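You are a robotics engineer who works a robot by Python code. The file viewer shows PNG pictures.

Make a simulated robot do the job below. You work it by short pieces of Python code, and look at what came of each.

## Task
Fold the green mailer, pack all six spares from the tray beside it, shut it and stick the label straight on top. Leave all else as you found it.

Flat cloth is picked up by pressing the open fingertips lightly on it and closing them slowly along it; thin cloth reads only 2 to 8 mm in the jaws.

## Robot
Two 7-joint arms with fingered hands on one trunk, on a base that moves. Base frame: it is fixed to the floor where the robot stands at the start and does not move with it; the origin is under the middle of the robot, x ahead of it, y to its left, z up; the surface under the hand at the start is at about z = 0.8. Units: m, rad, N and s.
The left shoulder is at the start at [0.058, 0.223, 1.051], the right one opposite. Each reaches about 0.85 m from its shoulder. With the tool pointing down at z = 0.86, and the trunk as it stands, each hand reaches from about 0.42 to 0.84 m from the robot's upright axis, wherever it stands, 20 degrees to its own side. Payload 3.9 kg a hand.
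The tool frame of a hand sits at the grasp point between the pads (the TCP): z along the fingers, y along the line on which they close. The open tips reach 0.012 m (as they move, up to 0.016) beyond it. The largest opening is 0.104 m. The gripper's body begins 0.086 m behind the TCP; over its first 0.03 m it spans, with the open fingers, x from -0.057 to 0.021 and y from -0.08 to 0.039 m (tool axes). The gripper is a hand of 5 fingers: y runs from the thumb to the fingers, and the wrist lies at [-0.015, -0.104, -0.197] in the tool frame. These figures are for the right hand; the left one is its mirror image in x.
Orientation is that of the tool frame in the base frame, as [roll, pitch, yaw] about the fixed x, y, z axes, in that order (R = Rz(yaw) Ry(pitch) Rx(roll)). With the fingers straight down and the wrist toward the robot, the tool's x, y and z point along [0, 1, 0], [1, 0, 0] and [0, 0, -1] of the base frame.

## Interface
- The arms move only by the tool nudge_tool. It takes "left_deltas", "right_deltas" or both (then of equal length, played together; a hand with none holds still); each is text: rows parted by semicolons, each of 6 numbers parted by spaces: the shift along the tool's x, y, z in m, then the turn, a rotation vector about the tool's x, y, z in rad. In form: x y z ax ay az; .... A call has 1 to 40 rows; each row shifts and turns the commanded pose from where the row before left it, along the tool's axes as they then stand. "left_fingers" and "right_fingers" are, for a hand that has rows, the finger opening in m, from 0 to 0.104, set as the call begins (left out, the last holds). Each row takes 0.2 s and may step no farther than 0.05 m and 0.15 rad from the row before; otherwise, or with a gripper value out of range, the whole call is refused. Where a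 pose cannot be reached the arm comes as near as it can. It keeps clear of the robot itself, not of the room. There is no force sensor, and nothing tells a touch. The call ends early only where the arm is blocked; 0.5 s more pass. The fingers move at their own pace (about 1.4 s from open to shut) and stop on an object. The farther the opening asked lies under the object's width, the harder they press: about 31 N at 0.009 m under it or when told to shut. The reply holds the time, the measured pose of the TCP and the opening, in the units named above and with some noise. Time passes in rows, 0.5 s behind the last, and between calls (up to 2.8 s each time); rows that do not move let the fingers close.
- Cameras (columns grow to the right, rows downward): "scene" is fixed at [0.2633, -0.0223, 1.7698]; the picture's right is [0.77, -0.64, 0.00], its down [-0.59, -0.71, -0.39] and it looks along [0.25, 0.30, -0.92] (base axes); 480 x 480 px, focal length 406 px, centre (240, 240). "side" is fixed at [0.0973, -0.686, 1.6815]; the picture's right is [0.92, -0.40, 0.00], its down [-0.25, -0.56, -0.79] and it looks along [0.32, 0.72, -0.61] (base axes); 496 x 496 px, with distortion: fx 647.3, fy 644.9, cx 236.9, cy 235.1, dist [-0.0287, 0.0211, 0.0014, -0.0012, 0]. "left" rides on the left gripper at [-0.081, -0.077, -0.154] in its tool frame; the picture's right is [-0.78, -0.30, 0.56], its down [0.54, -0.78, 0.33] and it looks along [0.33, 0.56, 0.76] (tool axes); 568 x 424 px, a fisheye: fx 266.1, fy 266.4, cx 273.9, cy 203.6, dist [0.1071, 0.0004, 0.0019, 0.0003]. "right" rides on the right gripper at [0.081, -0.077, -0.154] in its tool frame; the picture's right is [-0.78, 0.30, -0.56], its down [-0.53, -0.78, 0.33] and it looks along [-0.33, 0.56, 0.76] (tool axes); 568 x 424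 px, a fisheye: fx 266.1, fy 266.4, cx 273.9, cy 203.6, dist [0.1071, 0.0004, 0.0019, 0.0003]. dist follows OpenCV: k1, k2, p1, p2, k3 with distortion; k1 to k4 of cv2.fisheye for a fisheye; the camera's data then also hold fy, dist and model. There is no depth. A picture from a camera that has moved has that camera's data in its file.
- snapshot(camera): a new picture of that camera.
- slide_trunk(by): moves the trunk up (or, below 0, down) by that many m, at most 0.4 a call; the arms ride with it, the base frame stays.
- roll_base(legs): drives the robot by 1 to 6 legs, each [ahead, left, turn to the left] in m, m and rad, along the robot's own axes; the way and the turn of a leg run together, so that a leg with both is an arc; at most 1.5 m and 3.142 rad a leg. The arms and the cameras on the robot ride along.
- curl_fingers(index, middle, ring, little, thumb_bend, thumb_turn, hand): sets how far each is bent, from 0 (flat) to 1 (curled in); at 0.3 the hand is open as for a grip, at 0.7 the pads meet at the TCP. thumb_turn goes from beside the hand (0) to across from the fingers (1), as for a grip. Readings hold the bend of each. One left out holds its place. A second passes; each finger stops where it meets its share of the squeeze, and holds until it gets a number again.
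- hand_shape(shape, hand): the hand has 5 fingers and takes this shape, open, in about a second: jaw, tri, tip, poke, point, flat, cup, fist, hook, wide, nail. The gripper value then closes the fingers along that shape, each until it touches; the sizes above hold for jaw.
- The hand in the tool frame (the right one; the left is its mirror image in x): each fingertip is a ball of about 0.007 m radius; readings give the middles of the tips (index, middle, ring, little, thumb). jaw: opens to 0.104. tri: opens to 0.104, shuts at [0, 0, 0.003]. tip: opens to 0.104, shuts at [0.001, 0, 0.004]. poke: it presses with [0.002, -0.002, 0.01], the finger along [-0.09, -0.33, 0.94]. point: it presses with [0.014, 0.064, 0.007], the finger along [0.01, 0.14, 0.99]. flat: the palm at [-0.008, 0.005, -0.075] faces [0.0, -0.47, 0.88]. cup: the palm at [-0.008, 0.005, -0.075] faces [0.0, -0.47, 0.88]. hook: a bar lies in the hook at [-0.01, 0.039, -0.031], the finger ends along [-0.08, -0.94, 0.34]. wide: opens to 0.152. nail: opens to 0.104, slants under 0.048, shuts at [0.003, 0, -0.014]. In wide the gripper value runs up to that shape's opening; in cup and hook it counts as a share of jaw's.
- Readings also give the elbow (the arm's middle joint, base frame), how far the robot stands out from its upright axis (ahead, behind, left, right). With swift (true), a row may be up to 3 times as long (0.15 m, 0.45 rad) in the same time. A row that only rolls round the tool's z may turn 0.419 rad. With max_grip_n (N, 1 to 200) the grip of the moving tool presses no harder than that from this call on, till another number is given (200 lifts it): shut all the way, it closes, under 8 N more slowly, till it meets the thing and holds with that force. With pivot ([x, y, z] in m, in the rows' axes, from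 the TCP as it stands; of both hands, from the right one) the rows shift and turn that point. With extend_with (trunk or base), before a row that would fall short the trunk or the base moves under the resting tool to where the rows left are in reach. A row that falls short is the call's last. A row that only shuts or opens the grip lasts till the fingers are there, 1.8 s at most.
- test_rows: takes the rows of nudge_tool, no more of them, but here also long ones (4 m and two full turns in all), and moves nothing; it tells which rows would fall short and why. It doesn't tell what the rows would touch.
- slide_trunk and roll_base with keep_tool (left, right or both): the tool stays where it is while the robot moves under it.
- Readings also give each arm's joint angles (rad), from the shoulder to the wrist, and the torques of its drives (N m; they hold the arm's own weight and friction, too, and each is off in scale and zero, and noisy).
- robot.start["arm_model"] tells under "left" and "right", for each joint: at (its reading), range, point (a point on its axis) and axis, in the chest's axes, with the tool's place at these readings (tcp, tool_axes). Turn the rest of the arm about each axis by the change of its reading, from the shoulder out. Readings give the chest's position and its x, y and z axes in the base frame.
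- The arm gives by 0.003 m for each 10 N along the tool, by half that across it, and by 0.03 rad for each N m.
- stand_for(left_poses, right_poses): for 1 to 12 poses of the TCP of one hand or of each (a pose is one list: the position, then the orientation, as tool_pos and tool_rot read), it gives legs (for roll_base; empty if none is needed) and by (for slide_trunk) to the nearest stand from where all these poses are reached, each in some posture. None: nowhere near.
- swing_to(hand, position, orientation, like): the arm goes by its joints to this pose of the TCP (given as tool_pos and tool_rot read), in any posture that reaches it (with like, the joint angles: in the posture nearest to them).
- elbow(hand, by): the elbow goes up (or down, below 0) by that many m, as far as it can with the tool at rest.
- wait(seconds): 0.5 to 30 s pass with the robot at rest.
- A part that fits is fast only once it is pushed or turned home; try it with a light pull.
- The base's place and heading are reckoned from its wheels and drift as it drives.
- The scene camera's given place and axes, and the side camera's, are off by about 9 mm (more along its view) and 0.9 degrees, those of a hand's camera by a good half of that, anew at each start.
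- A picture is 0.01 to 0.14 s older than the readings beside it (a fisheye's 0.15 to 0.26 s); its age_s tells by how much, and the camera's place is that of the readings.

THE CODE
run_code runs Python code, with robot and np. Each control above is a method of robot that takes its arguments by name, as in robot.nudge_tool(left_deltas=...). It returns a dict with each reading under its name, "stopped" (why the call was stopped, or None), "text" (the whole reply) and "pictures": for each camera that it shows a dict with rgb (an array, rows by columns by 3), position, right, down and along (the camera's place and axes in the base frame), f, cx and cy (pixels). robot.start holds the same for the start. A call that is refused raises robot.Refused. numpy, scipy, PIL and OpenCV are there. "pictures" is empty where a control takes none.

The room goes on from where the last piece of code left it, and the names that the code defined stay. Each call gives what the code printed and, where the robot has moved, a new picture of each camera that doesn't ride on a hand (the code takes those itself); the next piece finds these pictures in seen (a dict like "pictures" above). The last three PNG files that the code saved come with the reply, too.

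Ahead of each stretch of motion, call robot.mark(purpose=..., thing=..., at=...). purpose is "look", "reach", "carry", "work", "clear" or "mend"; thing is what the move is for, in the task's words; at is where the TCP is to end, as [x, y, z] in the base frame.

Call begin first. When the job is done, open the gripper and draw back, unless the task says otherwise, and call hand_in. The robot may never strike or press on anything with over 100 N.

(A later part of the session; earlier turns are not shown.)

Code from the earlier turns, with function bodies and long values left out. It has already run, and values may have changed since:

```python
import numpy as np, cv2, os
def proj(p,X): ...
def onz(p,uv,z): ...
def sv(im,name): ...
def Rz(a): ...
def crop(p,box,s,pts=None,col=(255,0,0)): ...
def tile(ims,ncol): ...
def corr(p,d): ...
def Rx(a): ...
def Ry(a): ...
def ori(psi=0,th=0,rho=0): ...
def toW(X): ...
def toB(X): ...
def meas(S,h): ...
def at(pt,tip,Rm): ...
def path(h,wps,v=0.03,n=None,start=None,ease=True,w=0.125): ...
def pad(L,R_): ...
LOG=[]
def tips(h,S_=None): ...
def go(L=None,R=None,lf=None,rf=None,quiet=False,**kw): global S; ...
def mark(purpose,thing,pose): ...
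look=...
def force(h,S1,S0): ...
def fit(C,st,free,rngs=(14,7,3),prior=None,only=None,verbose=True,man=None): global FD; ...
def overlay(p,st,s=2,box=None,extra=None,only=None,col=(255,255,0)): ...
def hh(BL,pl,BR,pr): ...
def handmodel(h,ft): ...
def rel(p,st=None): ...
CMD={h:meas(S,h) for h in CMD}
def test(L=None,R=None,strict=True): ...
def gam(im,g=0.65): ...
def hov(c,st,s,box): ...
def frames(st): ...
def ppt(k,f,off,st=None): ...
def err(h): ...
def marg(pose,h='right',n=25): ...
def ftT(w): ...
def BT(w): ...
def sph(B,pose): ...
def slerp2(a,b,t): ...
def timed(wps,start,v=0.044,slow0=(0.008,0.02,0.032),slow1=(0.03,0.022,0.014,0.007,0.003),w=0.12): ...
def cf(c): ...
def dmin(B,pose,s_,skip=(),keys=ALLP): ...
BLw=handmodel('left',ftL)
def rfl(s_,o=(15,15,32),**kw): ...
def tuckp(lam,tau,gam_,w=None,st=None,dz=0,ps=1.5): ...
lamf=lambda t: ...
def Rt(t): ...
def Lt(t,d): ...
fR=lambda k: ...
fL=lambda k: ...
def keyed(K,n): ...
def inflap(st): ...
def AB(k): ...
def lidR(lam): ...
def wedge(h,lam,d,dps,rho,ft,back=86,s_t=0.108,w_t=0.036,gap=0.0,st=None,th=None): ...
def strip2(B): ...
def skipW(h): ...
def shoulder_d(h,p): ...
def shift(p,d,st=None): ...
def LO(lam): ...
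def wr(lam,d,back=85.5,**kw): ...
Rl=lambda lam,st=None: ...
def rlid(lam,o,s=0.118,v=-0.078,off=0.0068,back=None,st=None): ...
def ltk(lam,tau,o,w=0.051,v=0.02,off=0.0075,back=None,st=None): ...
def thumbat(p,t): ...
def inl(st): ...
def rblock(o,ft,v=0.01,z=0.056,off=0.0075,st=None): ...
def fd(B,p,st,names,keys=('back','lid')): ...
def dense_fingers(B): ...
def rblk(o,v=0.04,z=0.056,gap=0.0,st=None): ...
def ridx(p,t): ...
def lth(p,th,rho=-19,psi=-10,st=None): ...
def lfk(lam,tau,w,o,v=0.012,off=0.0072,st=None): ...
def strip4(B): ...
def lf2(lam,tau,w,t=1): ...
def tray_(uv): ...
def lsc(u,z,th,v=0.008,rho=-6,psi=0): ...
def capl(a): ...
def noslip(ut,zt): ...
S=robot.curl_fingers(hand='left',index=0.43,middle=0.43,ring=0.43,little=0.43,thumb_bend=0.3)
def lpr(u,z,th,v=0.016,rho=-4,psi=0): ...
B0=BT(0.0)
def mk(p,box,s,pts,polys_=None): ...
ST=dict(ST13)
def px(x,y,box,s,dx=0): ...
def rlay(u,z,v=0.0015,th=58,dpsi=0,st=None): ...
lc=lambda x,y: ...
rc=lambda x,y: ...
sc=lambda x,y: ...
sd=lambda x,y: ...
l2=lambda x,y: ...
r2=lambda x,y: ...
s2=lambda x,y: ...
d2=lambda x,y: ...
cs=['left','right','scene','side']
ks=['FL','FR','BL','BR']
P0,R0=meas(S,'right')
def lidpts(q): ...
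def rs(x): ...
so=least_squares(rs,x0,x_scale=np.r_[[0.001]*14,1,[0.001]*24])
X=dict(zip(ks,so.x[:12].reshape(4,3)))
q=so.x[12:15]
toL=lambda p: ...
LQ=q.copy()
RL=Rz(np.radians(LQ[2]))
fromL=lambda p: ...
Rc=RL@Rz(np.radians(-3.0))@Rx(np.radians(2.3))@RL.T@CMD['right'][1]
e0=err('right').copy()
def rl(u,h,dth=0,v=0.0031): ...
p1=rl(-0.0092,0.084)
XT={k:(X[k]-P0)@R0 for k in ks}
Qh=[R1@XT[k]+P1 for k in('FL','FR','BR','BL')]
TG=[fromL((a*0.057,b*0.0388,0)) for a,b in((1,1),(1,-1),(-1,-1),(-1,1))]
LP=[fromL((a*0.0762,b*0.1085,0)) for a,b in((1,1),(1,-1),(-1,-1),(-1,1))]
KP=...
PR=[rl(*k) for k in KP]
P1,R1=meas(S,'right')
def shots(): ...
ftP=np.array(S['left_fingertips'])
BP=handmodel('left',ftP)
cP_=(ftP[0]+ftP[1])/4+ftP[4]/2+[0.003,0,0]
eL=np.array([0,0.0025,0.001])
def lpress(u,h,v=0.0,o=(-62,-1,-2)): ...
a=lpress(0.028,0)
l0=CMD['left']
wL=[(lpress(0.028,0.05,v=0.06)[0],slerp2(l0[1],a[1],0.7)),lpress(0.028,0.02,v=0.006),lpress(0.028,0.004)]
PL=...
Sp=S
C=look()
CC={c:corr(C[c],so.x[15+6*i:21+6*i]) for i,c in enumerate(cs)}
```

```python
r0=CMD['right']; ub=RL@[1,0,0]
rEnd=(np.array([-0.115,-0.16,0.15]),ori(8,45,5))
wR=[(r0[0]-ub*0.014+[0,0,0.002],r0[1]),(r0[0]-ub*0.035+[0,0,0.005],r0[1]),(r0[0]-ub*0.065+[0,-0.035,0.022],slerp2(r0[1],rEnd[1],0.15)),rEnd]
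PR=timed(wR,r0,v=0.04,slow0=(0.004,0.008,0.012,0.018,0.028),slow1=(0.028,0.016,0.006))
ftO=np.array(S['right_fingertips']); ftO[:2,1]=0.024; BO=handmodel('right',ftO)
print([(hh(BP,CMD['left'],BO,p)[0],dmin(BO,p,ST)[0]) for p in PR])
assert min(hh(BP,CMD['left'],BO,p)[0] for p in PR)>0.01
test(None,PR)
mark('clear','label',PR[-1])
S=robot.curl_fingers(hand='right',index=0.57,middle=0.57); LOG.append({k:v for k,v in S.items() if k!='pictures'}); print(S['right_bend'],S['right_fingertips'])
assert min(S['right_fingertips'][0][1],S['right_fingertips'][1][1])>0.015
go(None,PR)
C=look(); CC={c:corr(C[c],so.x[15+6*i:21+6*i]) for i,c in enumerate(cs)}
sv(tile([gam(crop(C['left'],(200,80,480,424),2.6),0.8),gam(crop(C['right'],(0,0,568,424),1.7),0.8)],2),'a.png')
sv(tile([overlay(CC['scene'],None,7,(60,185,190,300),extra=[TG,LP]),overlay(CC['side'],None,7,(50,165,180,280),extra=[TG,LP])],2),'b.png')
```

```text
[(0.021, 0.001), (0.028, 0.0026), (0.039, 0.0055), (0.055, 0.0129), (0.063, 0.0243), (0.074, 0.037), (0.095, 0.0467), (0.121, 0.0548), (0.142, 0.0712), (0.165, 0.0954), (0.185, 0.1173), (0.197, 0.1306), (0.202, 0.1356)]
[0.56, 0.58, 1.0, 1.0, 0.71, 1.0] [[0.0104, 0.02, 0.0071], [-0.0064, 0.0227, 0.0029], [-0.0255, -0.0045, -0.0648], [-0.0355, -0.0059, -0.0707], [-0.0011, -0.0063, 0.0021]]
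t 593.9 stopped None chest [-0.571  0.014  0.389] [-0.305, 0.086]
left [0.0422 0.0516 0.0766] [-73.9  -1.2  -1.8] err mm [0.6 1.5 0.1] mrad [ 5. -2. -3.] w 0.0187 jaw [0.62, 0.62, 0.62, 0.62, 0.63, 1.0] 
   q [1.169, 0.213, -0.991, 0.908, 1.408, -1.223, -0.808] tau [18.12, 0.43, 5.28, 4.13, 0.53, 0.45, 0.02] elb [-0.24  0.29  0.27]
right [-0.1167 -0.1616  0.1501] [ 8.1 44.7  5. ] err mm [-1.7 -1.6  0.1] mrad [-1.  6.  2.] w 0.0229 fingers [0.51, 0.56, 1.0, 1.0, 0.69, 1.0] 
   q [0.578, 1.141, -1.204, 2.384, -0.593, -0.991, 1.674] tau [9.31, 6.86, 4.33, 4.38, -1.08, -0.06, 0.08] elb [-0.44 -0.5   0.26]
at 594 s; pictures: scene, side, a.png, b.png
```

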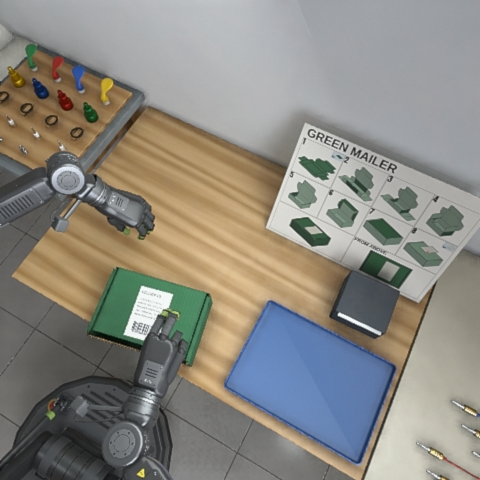

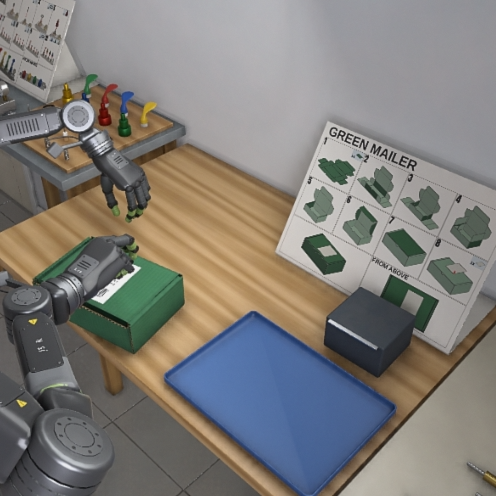

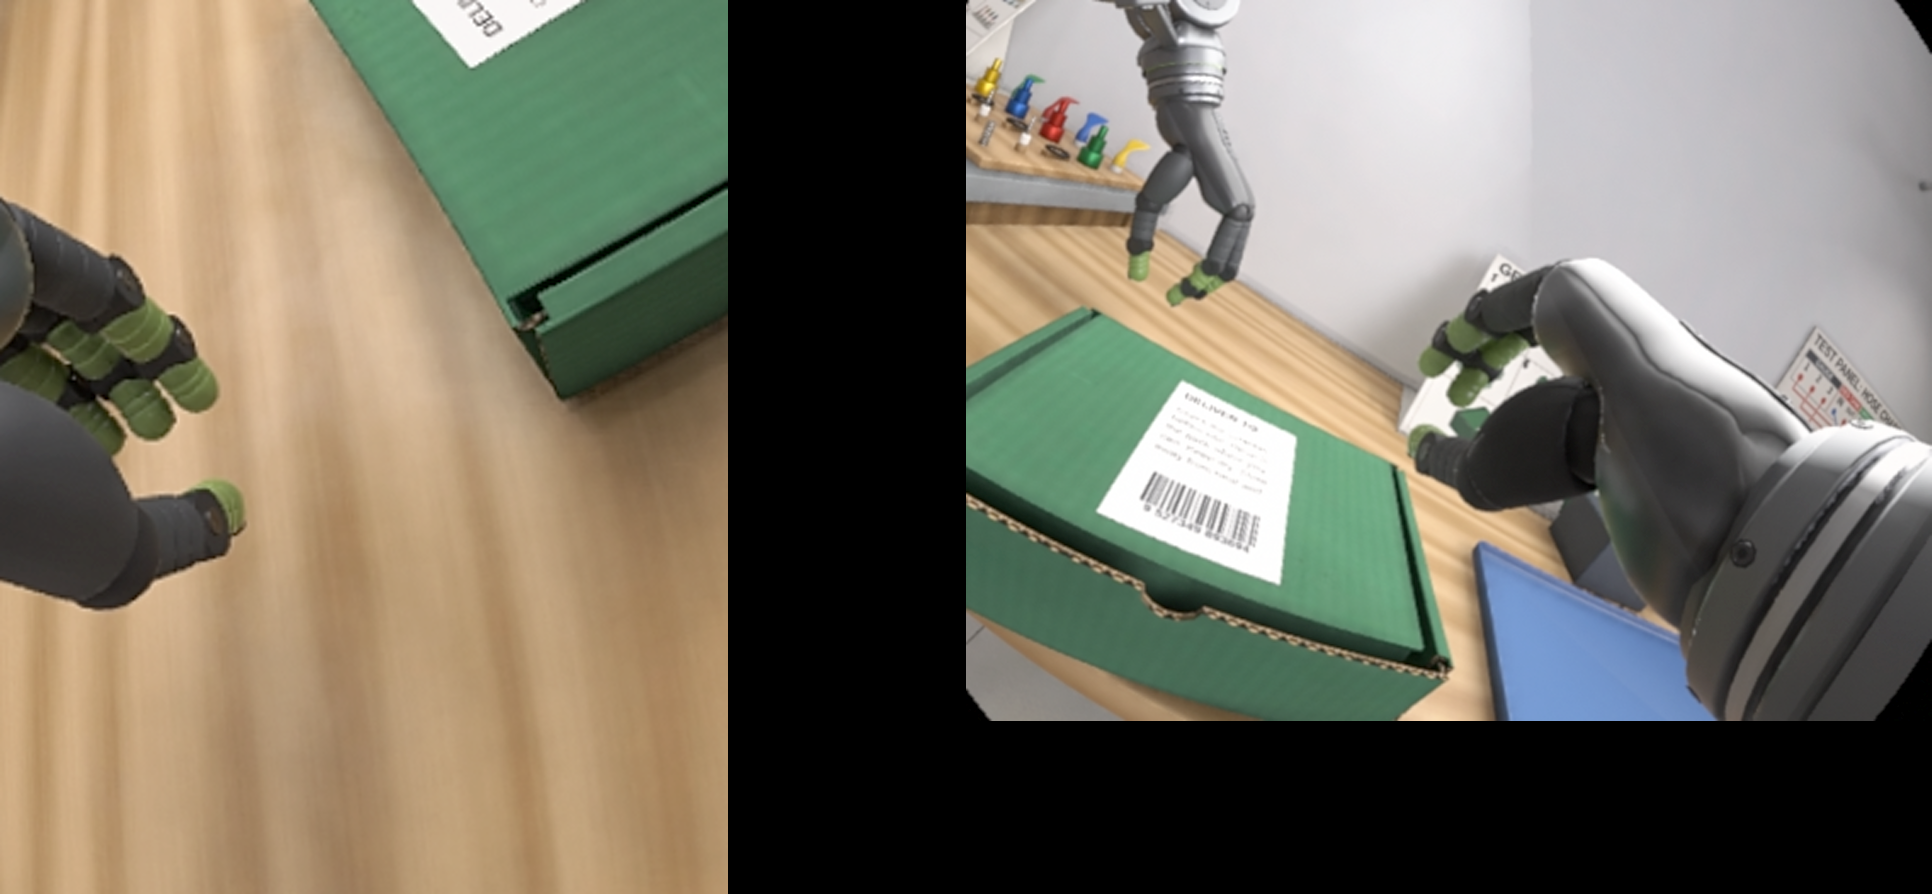

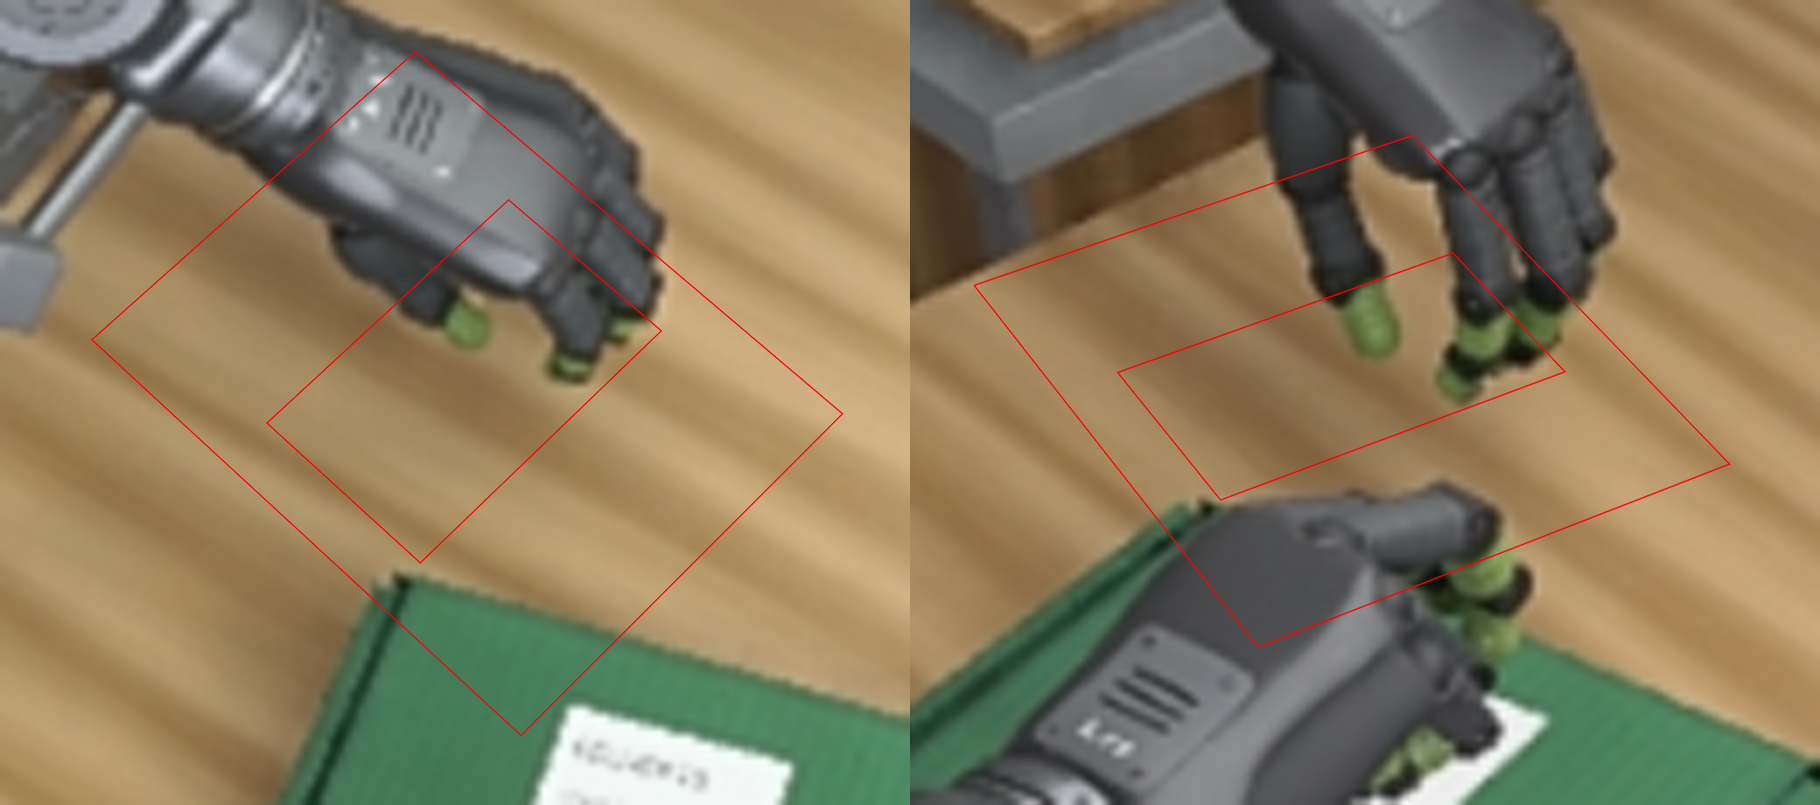

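```python
c0=toW(onz(cf('scene'),np.array([[118.,270],[205,296],[183,362],[96,331]]),toB(np.array([0,0,0.072]))[0][2])); print(c0.round(3))
s_=dict(ST,x=float(c0[:,0].mean()-0.003),y=float(c0[:,1].mean()),yaw=float(np.degrees(np.arctan2(-(c0[0]-c0[1])[0],(c0[0]-c0[1])[1]))),lid=94.5)
ST14=fit(C,s_,['x','y','yaw','back','front','lid'],rngs=(14,8,5,3),prior={'back':3,'front':3,'lid':3},only=('base','front','back','lid','outL','outR','topR','topL'))
edge=[np.array([[-0.186,0.29,0],[-0.186,-0.6,0]])]
sv(tile([gam(overlay(C['right'],ST14,2.6,(0,150,340,424),only=('lid','front','topL','topR','base')),0.8),gam(crop(C['right'],(0,150,340,424),2.6),0.8)],2),'a.png')
sv(tile([overlay(C['scene'],ST14,6,(70,250,230,385),extra=edge,only=('lid','front','topL','topR','base')),crop(C['side'],(20,230,200,365),5.3)],2),'b.png')
sv(gam(crop(C['left'],(0,0,568,424),2),0.8),'c.png')
print([rel((a*0.0765,b*0.1185,0),ST14).round(3).tolist() for a,b in((1,1),(1,-1),(-1,-1),(-1,1))])
```

```text
[[-0.052  0.03   0.072]
 [-0.008 -0.18   0.072]
 [-0.155 -0.213  0.072]
 [-0.192 -0.01   0.072]]
fit {'left': 15, 'right': 27, 'scene': 27, 'side': 22} med 0.26 x=-103.1(0.8) y=-90.2(0.8) yaw=12.2(0.2) back=87.0(3.0) front=84.0(0.7) lid=94.5(3.0)
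[[-0.053, 0.042, 0.0], [-0.003, -0.19, 0.0], [-0.153, -0.222, 0.0], [-0.203, 0.01, 0.0]]
at 594 s; pictures: a.png, b.png, c.png
```

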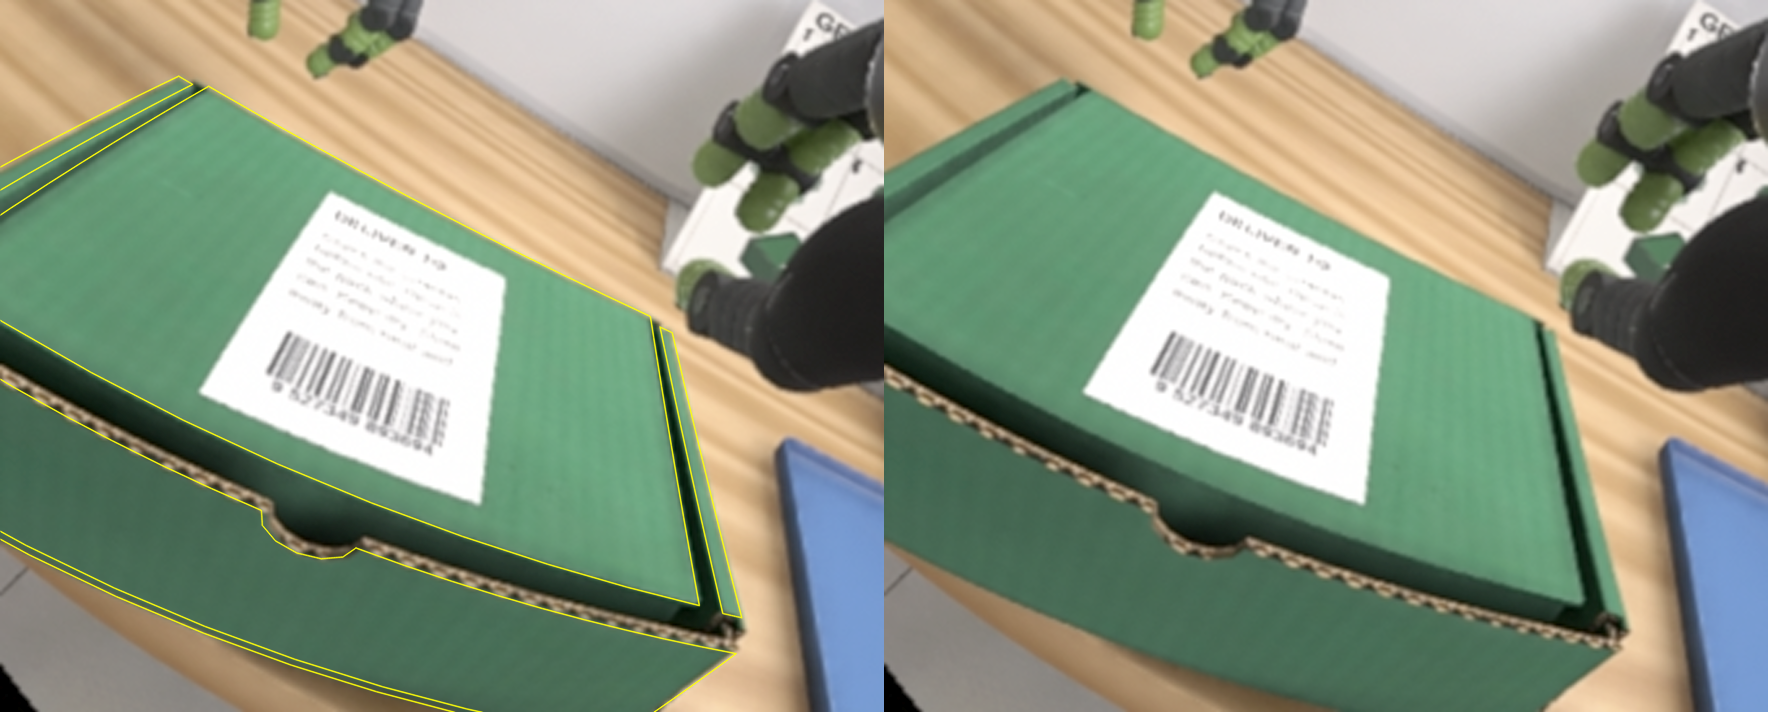

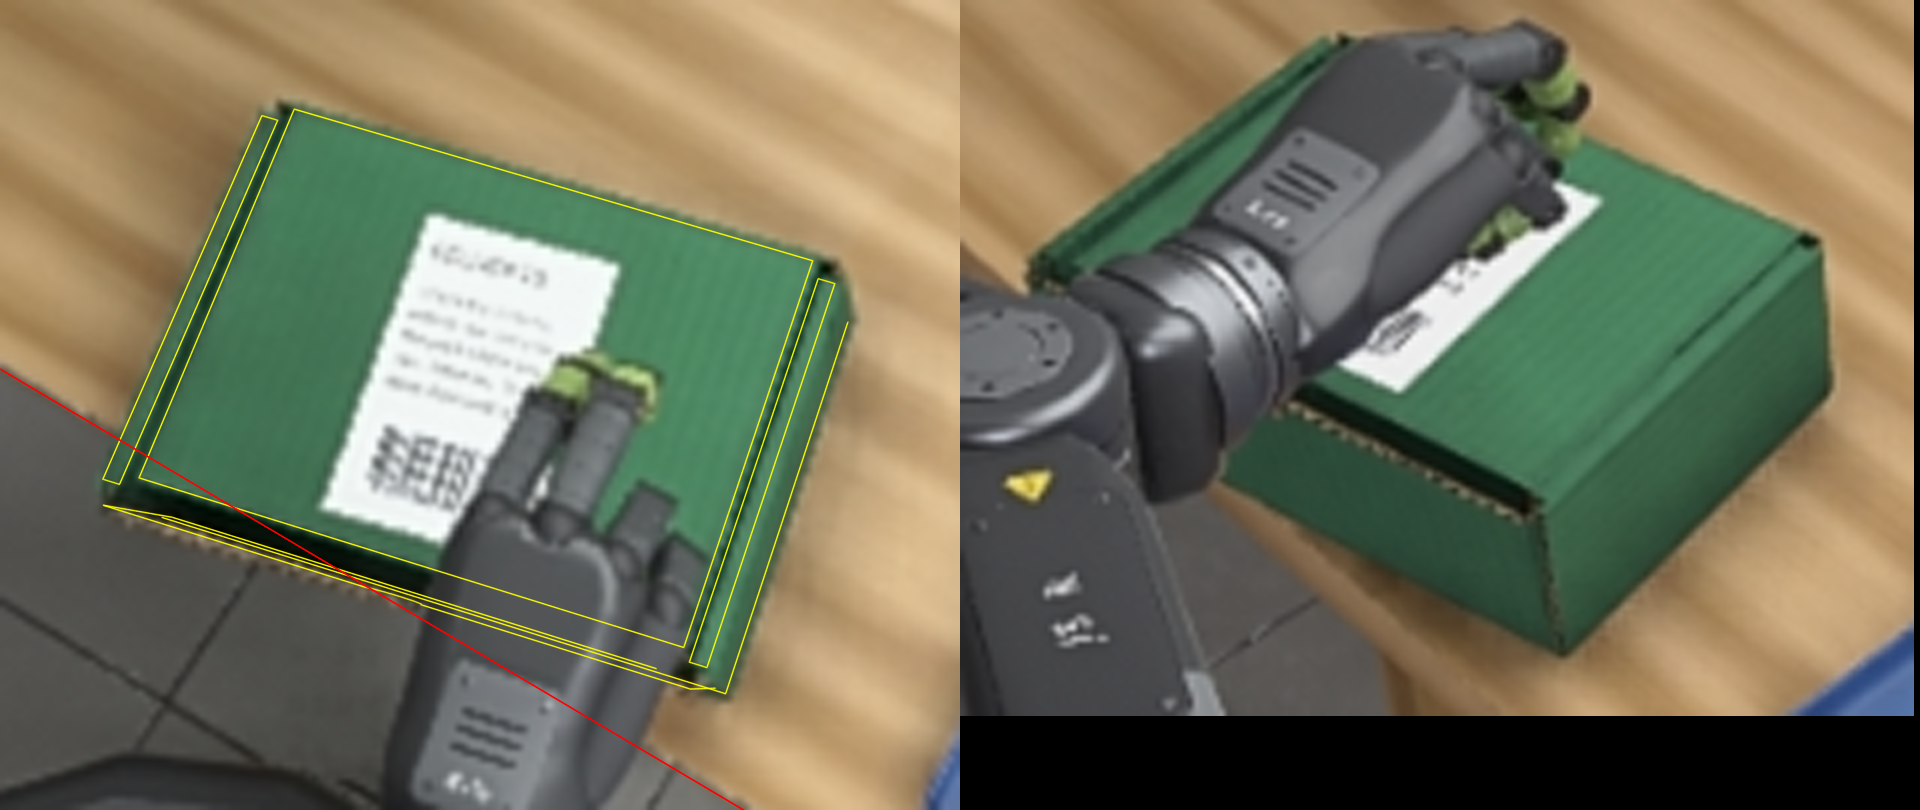

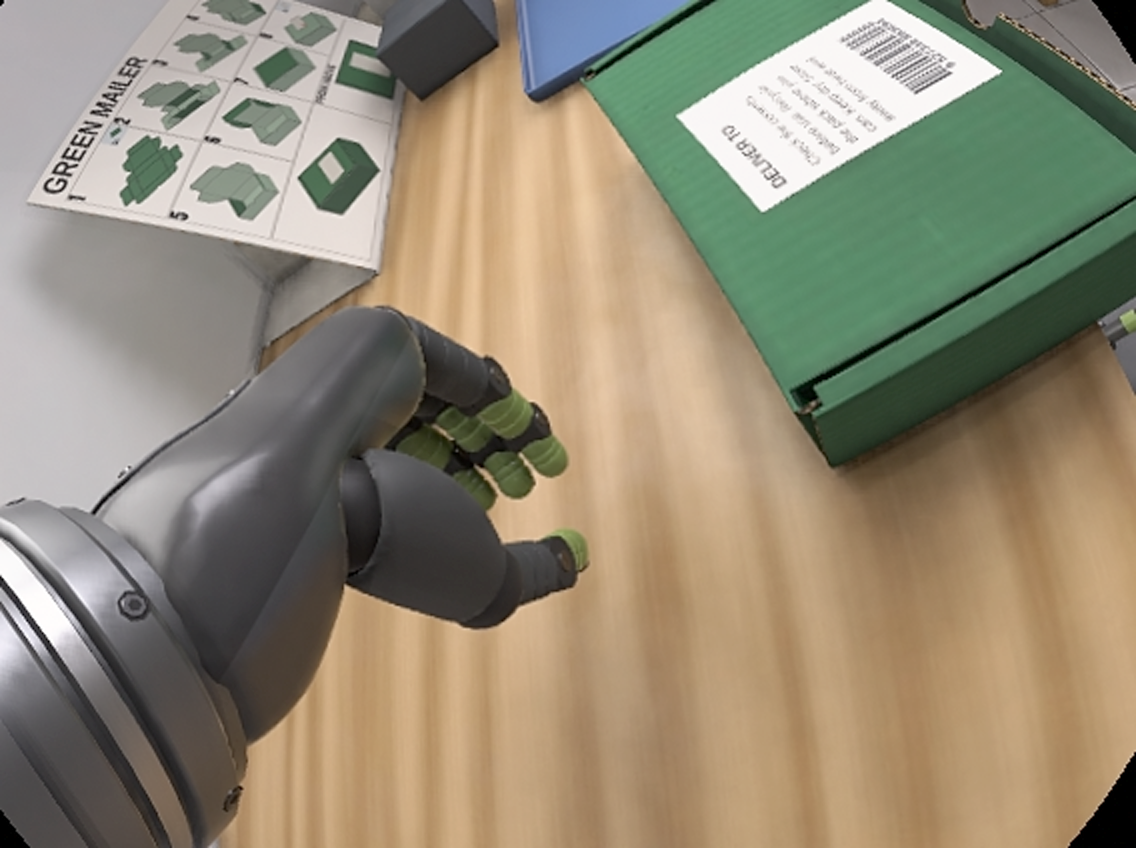

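```python
ST=dict(ST14)
def rect(p,st,res=0.00035,hu=0.095,hv=0.135):
    Fm=frames(st); u=np.arange(hu,-hu,-res); v=np.arange(hv,-hv,-res); V,U=np.meshgrid(v,u)
    P=np.c_[(0.22265-U).ravel(),V.ravel(),np.full(U.size,-0.0015)]@Fm['lid'][0].T+Fm['lid'][1]
    uv=proj(p,toB(P)).astype(np.float32).reshape(*U.shape,2)
    return cv2.remap(np.clip(np.asarray(p['rgb']),0,255).astype(np.uint8),uv[...,0],uv[...,1],cv2.INTER_CUBIC),u,v
def labmeas(im,u,v):
    m=((im.min(2)>150)&(np.ptp(im.astype(int),axis=2)<35)).astype(np.uint8); m=cv2.morphologyEx(m,cv2.MORPH_CLOSE,np.ones((9,9),np.uint8))
    n,l,s,c=cv2.connectedComponentsWithStats(m); cand=[i for i in range(1,n) if abs(c[i][0]-len(v)/2)<80 and abs(c[i][1]-len(u)/2)<110]; i=max(cand,key=lambda i:s[i,4])
    cn=max(cv2.findContours((l==i).astype(np.uint8),cv2.RETR_EXTERNAL,cv2.CHAIN_APPROX_NONE)[0],key=len); f=np.zeros_like(m); cv2.fillPoly(f,[cv2.convexHull(cn)],1)
    yy,xx=np.nonzero(f); P=np.c_[u[yy],v[xx]]; w,e=np.linalg.eigh(np.cov(P.T)); a=e[:,1]*np.sign(e[0,1])
    return 'centre mm',(P.mean(0)*1000).round(1),'angle',round(float(np.degrees(np.arctan2(a[1],a[0]))),1),'size',(np.sqrt(12*w)*1000).round(1)
ims=[]
for c in('left','right'):
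    im,u,v=rect(C[c],ST); print(c,labmeas(im,u,v)); im=im.copy()
    for a in(-0.0755,0.0755): y=int(np.argmin(abs(u-a))); cv2.line(im,(0,y),(len(v),y),(255,255,0),1)
    for b in(-0.1088,0,0.1088): x=int(np.argmin(abs(v-b))); cv2.line(im,(x,0),(x,len(u)),(255,255,0),1)
    ims.append(im)
sv(tile(ims,2),'a.png')
sv(tile([gam(crop(C['scene'],(0,200,260,480),3.4),0.7),gam(crop(C['side'],(0,200,280,496),3.3),0.7)],2),'b.png')
```

```text
left ('centre mm', array([-8.1, -0. ]), 'angle', 1.3, 'size', array([ 78.7, 116.7]))
right ('centre mm', array([-7. , -0.1]), 'angle', 1.7, 'size', array([ 77.1, 115.5]))
at 594 s; pictures: a.png, b.png
```

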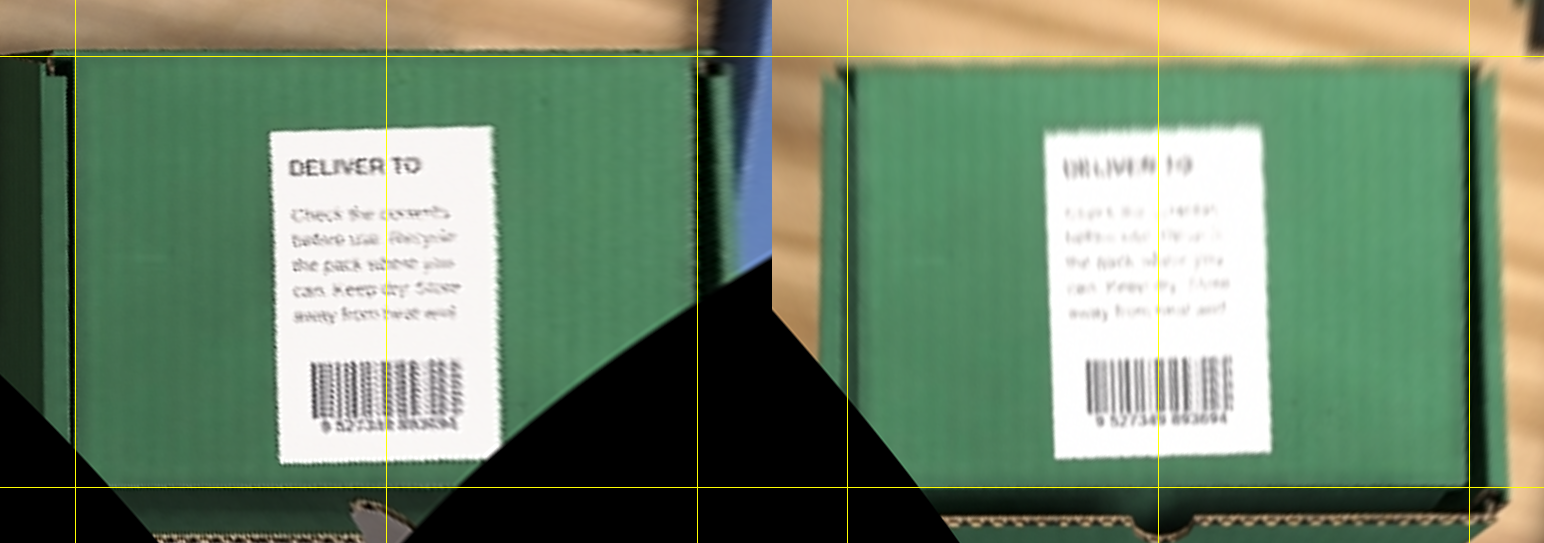

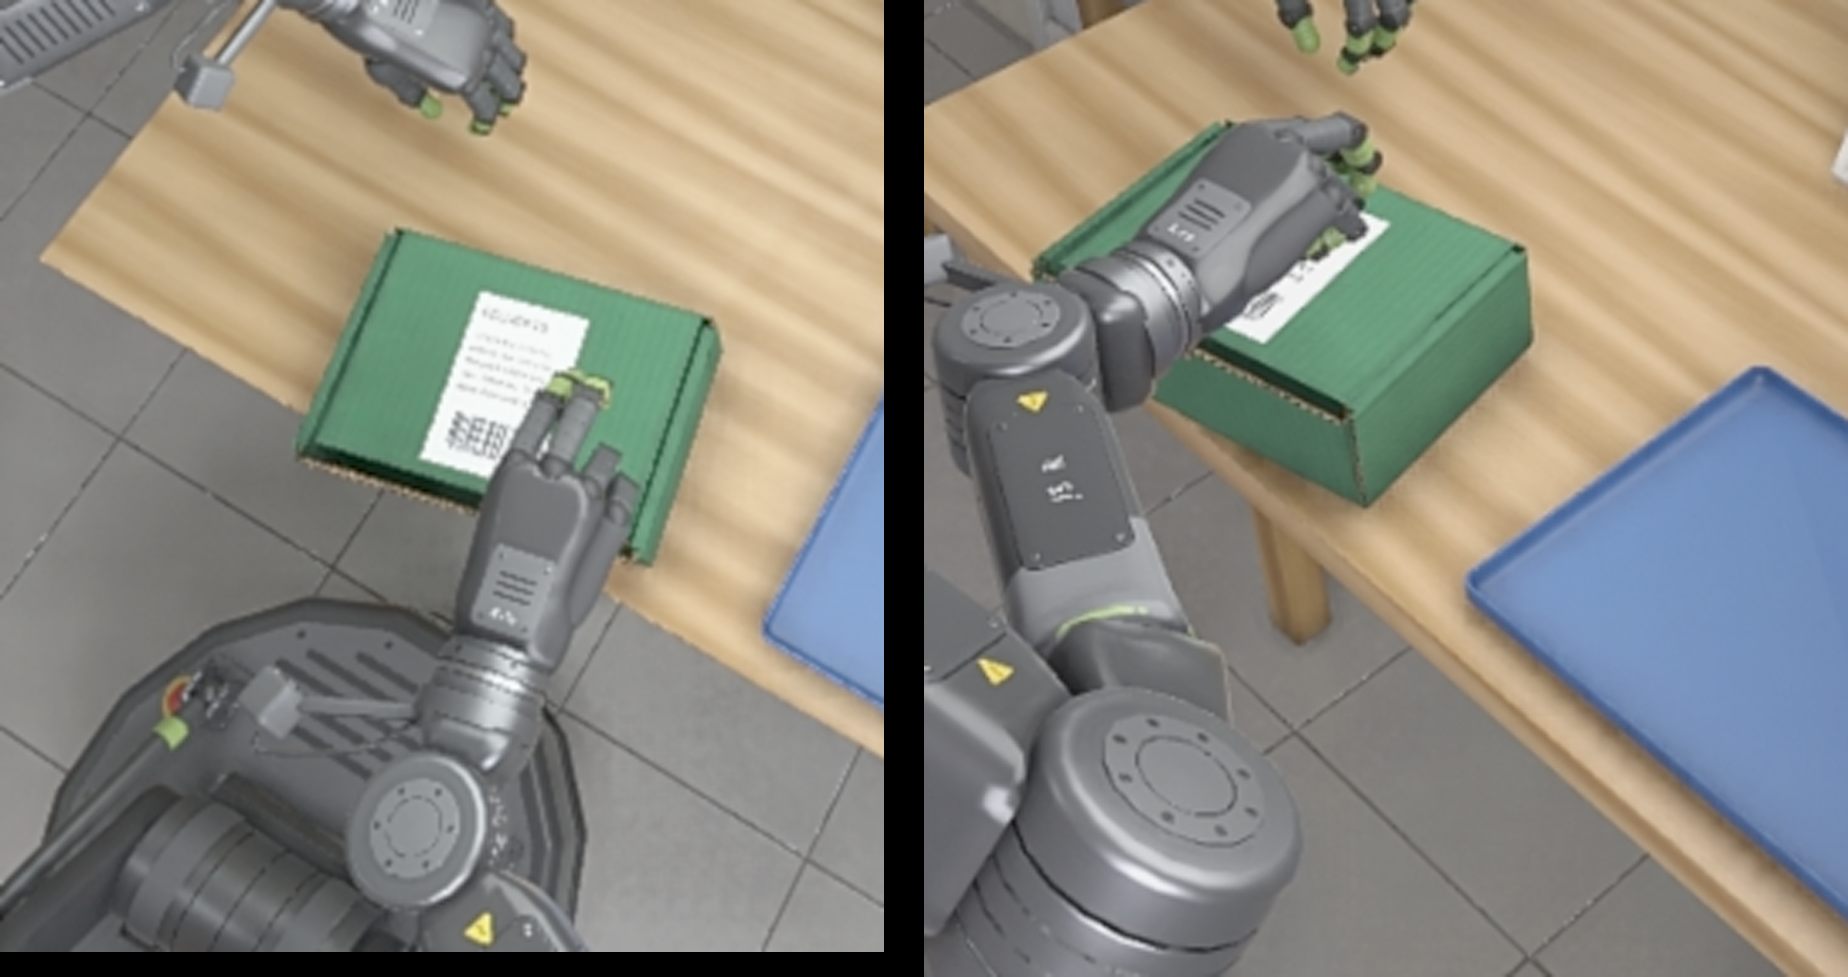

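```python
ft9=ftT(0.09); B9=BT(0.09)
cpt=ppt('front',(-0.0765-0.043,0.028),0.0085); pW=rel(cpt); print(cpt.round(4),pW.round(4))
Rp=ori(8,31,3)
def rp(d,dz=0,Rm=None): return at(pW+[d,0,dz],ft9[4],Rp if Rm is None else Rm)
r0=CMD['right']
wR=[(rp(-0.028,0.06)[0]+[0,-0.03,0],slerp2(r0[1],Rp,0.5)),rp(-0.026,0.018),rp(-0.014,0.002),rp(-0.004)]
PA=timed(wR,r0,v=0.03,slow0=(0.008,0.018),slow1=(0.016,0.010))
PB=[rp(d) for d in(0.004,0.014,0.028,0.044,0.060,0.076,0.090,0.101,0.108,0.111)]
PR=PA+PB
l0=CMD['left']; lR=(np.array([-0.035,0.215,0.19]),ori(-45,18,-12))
PL=path('left',[(l0[0]+[-0.003,0.015,0.04],l0[1]),lR],n=11)
PL,PR=pad(PL,PR)
for i,(a,b) in enumerate(zip(PL,PR)):
    d=max(0,(b[1]@ft9[4]+b[0]-pW)[0]) if i>=len(PA) else 0; s_=dict(ST,x=ST['x']+d); X=sph(B9,b)
    print(b[0].round(3),dmin(B9,b,s_,skip=[('thumb_tip','front')] if i>=len(PA)-1 else ()),dmin(BO,b,s_)[0] if i<4 else '', 'tab %.3f'%(X[:,2]-X[:,3]).min(),dmin(BLw,a,s_)[0],hh(BLw,a,B9,b)[0])
test(PL,PR,strict=False)
```

```text
[-0.0894  0.028   0.042 ] [-0.1964 -0.0816  0.042 ]
[-0.122 -0.156  0.15 ] (0.0346, 'thumb_tip', 'lid') 0.0663 tab 0.103 0.08 0.189
[-0.138 -0.148  0.149] (0.0318, 'thumb_tip', 'front') 0.0657 tab 0.103 0.0839 0.191
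[-0.159 -0.135  0.145] (0.0328, 'thumb_tip', 'front') 0.0619 tab 0.101 0.0939 0.202
[-0.176 -0.119  0.138] (0.0365, 'thumb_tip', 'front') 0.0536 tab 0.095 0.1066 0.215
[-0.181 -0.099  0.126] (0.0318, 'thumb_tip', 'front')  tab 0.085 0.1179 0.215
[-0.18  -0.083  0.107] (0.0234, 'thumb_tip', 'front')  tab 0.068 0.1297 0.215
[-0.178 -0.076  0.084] (0.0217, 'thumb_tip', 'front')  tab 0.047 0.1426 0.223
[-0.167 -0.076  0.073] (0.0124, 'thumb_tip', 'front')  tab 0.036 0.156 0.233
[-0.157 -0.076  0.071] (0.0086, 'thumb', 'front')  tab 0.034 0.1699 0.245
[-0.149 -0.076  0.071] (0.0047, 'thumb', 'front')  tab 0.034 0.1798 0.254
[-0.139 -0.076  0.071] (0.0047, 'thumb', 'front')  tab 0.034 0.1833 0.256
[-0.125 -0.076  0.071] (0.0047, 'thumb', 'front')  tab 0.034 0.1815 0.252
[-0.109 -0.076  0.071] (0.0047, 'thumb', 'front')  tab 0.034 0.1807 0.247
[-0.093 -0.076  0.071] (0.0047, 'thumb', 'front')  tab 0.034 0.1813 0.243
[-0.077 -0.076  0.071] (0.0047, 'thumb', 'front')  tab 0.034 0.1833 0.24
[-0.063 -0.076  0.071] (0.0047, 'thumb', 'front')  tab 0.034 0.1854 0.238
[-0.052 -0.076  0.071] (0.0047, 'thumb', 'front')  tab 0.034 0.1871 0.237
[-0.045 -0.076  0.071] (0.0047, 'thumb', 'front')  tab 0.034 0.1882 0.237
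[-0.042 -0.076  0.071] (0.0047, 'thumb', 'front')  tab 0.034 0.1887 0.237
right hand would fall short: row 4 (row 4: joint 4 at its end (1 is at the shoulder); short by 0.018 m and 0.035 rad; another posture of the arm reaches the last pose; with extend_with the robot looks for a place from which the rows are in reach)
at 594 s; pictures: scene, side
```

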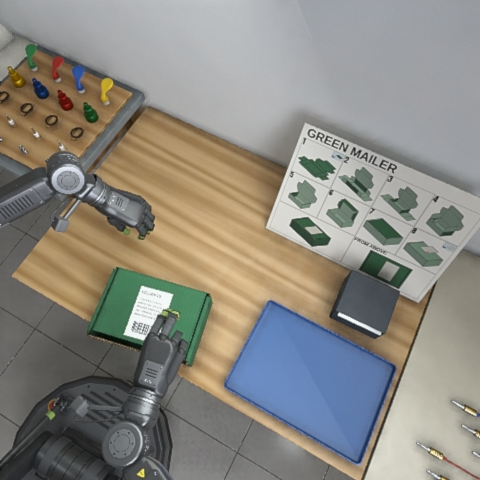

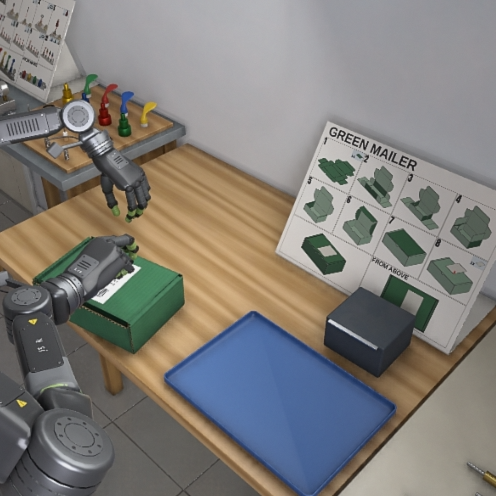

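```python
for psi in(-8,-18):
    Rp=ori(psi,30,2)
    wR=[(rp(0.0,0.062)[0]+[0,-0.025,0],slerp2(r0[1],Rp,0.65)),rp(-0.021,0.032),rp(-0.019,0.008),rp(-0.010,0.001),rp(-0.004)]
    PA=timed(wR,r0,v=0.03,slow0=(0.008,0.018),slow1=(0.016,0.010))
    PR=PA+[rp(d) for d in(0.004,0.014,0.028,0.044,0.060,0.076,0.090,0.101,0.108,0.111)]
    print(psi,[round(shoulder_d('right',b),3) for b in PA],[dmin(B9,b,ST)[0] for b in PA],dmin(B9,rp(0),ST,skip=[('thumb_tip','front')]))
    if test(PL[:11],PR,strict=False): break
```

```text
-8 [0.267, 0.256, 0.25, 0.252, 0.262, 0.279, 0.292, 0.3] [0.0347, 0.032, 0.0256, 0.0204, 0.0175, 0.0171, 0.0121, 0.0031] (0.0039, 'thumb', 'front')
every row is in reach
at 594 s; pictures: scene, side
```

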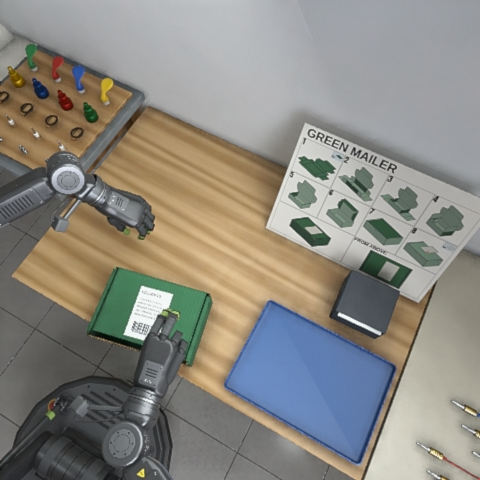

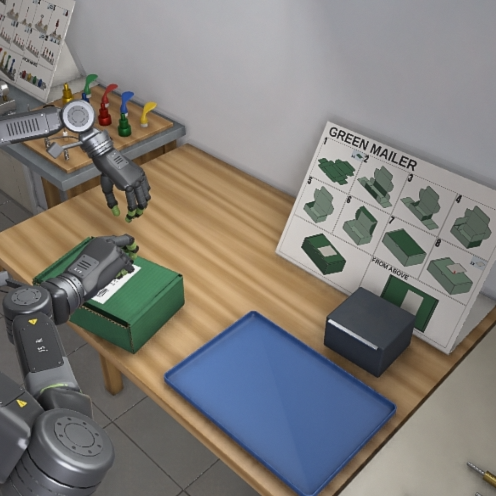

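```python
mark('mend','green mailer',PR[-1])
go(PL[:11],PR,lf=0.08,rf=0.09,max_grip_n=200)
C=look()
c0=None
s_=dict(ST,x=ST['x']+0.108,yaw=4)
sv(tile([hov('left',s_,1.6,(0,0,568,424)),hov('right',s_,1.6,(0,0,568,424))],2),'b.png')
```

```text
t 598.8 stopped None chest [-0.572  0.017  0.39 ] [-0.305, 0.086]
left [-0.035   0.2144  0.1909] [-45.2  18.2 -11.7] err mm [-0.  -0.6  0.9] mrad [ 1. -6. -1.] w 0.0835 jaw [0.39, 0.39, 0.39, 0.4, 0.38, 0.99] 
   q [0.841, 0.902, -0.644, 1.695, 1.62, -1.014, -0.312] tau [12.78, 5.96, 7.06, 2.79, 0.44, 0.82, 0.01] elb [-0.37  0.49  0.26]
right [-0.043  -0.0882  0.0722] [-7.6 29.8  1.6] err mm [-1.3 -0.3  1.8] mrad [-6.  4.  4.] w 0.0899 tri [0.35, 0.35, 0.95, 0.96, 0.37, 0.98] 
   q [0.709, 0.567, -1.215, 1.984, -0.309, -1.415, 1.414] tau [14.05, 0.87, 4.86, 4.09, -1.3, 0.35, 0.1] elb [-0.34 -0.37  0.17]
at 599 s; pictures: scene, side, b.png
```

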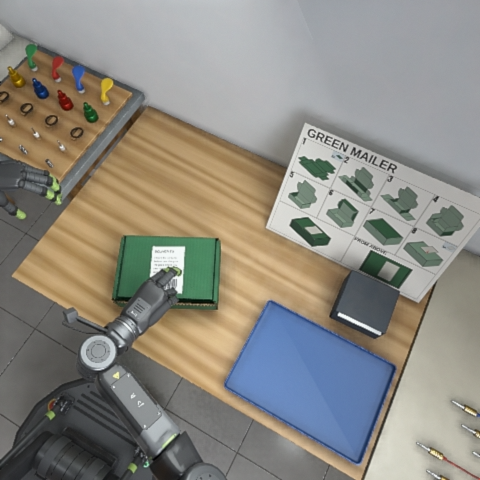

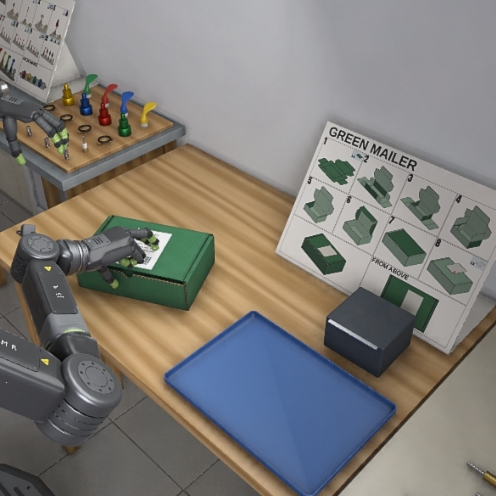

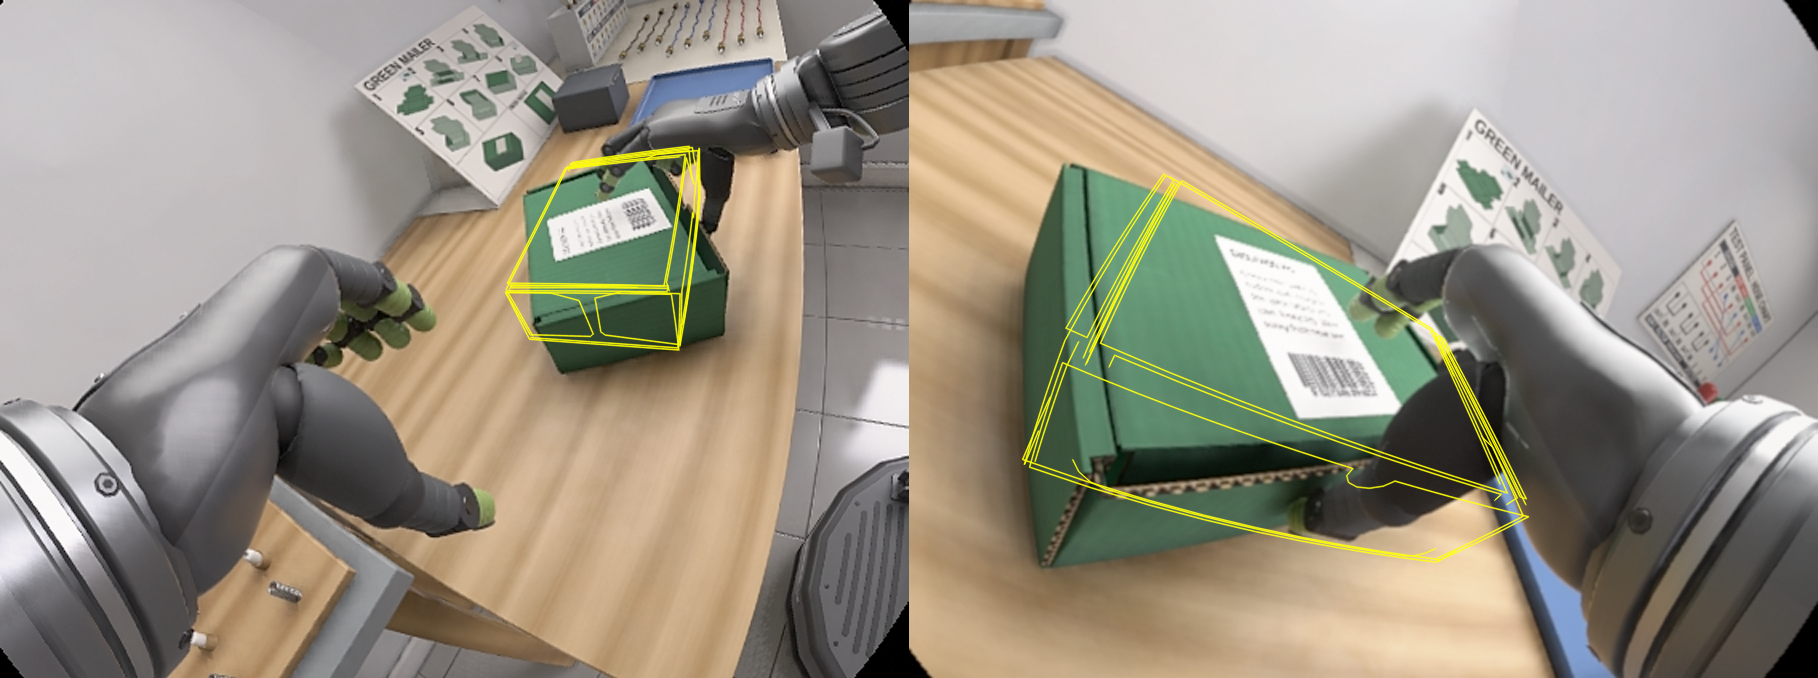

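```python
c0=toW(onz(cf('scene'),np.array([[127.,236],[216,238],[213,301],[119,298]]),toB(np.array([0,0,0.072]))[0][2])); print(c0.round(3))
s_=dict(ST,x=float(c0[:,0].mean()-0.003),y=float(c0[:,1].mean()-0.002),yaw=float(np.degrees(np.arctan2(-(c0[0]-c0[1])[0],(c0[0]-c0[1])[1]))))
ST15=fit(C,s_,['x','y','yaw','back','front','lid'],rngs=(12,8,5,3),prior={'back':3,'front':3,'lid':3},only=('base','front','back','lid','outL','outR','topR','topL'))
sv(tile([hov('left',ST15,5,(300,80,480,250)),hov('right',ST15,2.6,(50,80,400,380))],2),'b.png')
ST=dict(ST15); print([rel((a*0.0765,b*0.1185,0)).round(3).tolist() for a,b in((1,1),(1,-1),(-1,-1),(-1,1))])
for c in('left','right'):
    im,u,v=rect(C[c],ST); print(c,labmeas(im,u,v))
ft3=ftT(0.032); B3=BT(0.032)
def dab(ul,h,psi=-10,th=3,v=0.0):
    Rm=ori(ST['yaw']+psi,th,0); c=(ft3[0]+ft3[1])/4+ft3[4]/2; top=ppt('lid',(0.22265+0.0075-ul,v),0.0015); p=at(rel(top),c,Rm)
    T=ft3[[0,1,4]]@Rm.T+p[0]; Fm=frames(ST); d=-((T-Fm['lid'][1])@Fm['lid'][0])[:,2]-0.0015-0.007
    return (p[0]+[0,0,h-d.min()],Rm)
for psi in(0,-10):
  for ul in(-0.024,0.002):
    a=dab(ul,0,psi); Fm=frames(ST); print(psi,ul,(([0.23015,0,0]-(ft3[[0,1,4]]@a[1].T+a[0]-Fm['lid'][1])@Fm['lid'][0])*1000).round(1).tolist(),round(marg(a,'right')[0],2))
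```

```text
[[ 0.029  0.061  0.072]
 [ 0.129 -0.13   0.072]
 [-0.009 -0.202  0.072]
 [-0.106 -0.011  0.072]]
fit {'left': 19, 'right': 10, 'scene': 14, 'side': 21} med 0.2 x=6.7(1.1) y=-69.4(0.9) yaw=27.0(0.3) back=87.0(3.0) front=83.3(0.9) lid=94.5(3.0)
[[0.021, 0.071, 0.0], [0.129, -0.14, 0.0], [-0.008, -0.21, 0.0], [-0.115, 0.001, 0.0]]
left ('centre mm', array([-8.2, -1.5]), 'angle', 1.5, 'size', array([ 79.9, 116.1]))
right ('centre mm', array([-7.8,  1.4]), 'angle', 0.7, 'size', array([ 78.2, 114.4]))
0 -0.024 [[-1.6, -8.5, 9.0], [-0.5, 8.4, 8.5], [-46.6, 0.0, 8.8]] 0.79
0 0.002 [[24.4, -8.5, 9.0], [25.5, 8.5, 8.5], [-20.6, 0.1, 8.8]] 0.89
-10 -0.024 [[-0.4, -4.6, 8.9], [-2.4, 12.4, 8.5], [-46.2, -3.9, 8.7]] 0.76
-10 0.002 [[25.6, -4.6, 8.9], [23.6, 12.4, 8.5], [-20.2, -3.9, 8.7]] 0.86
at 599 s; pictures: b.png
```

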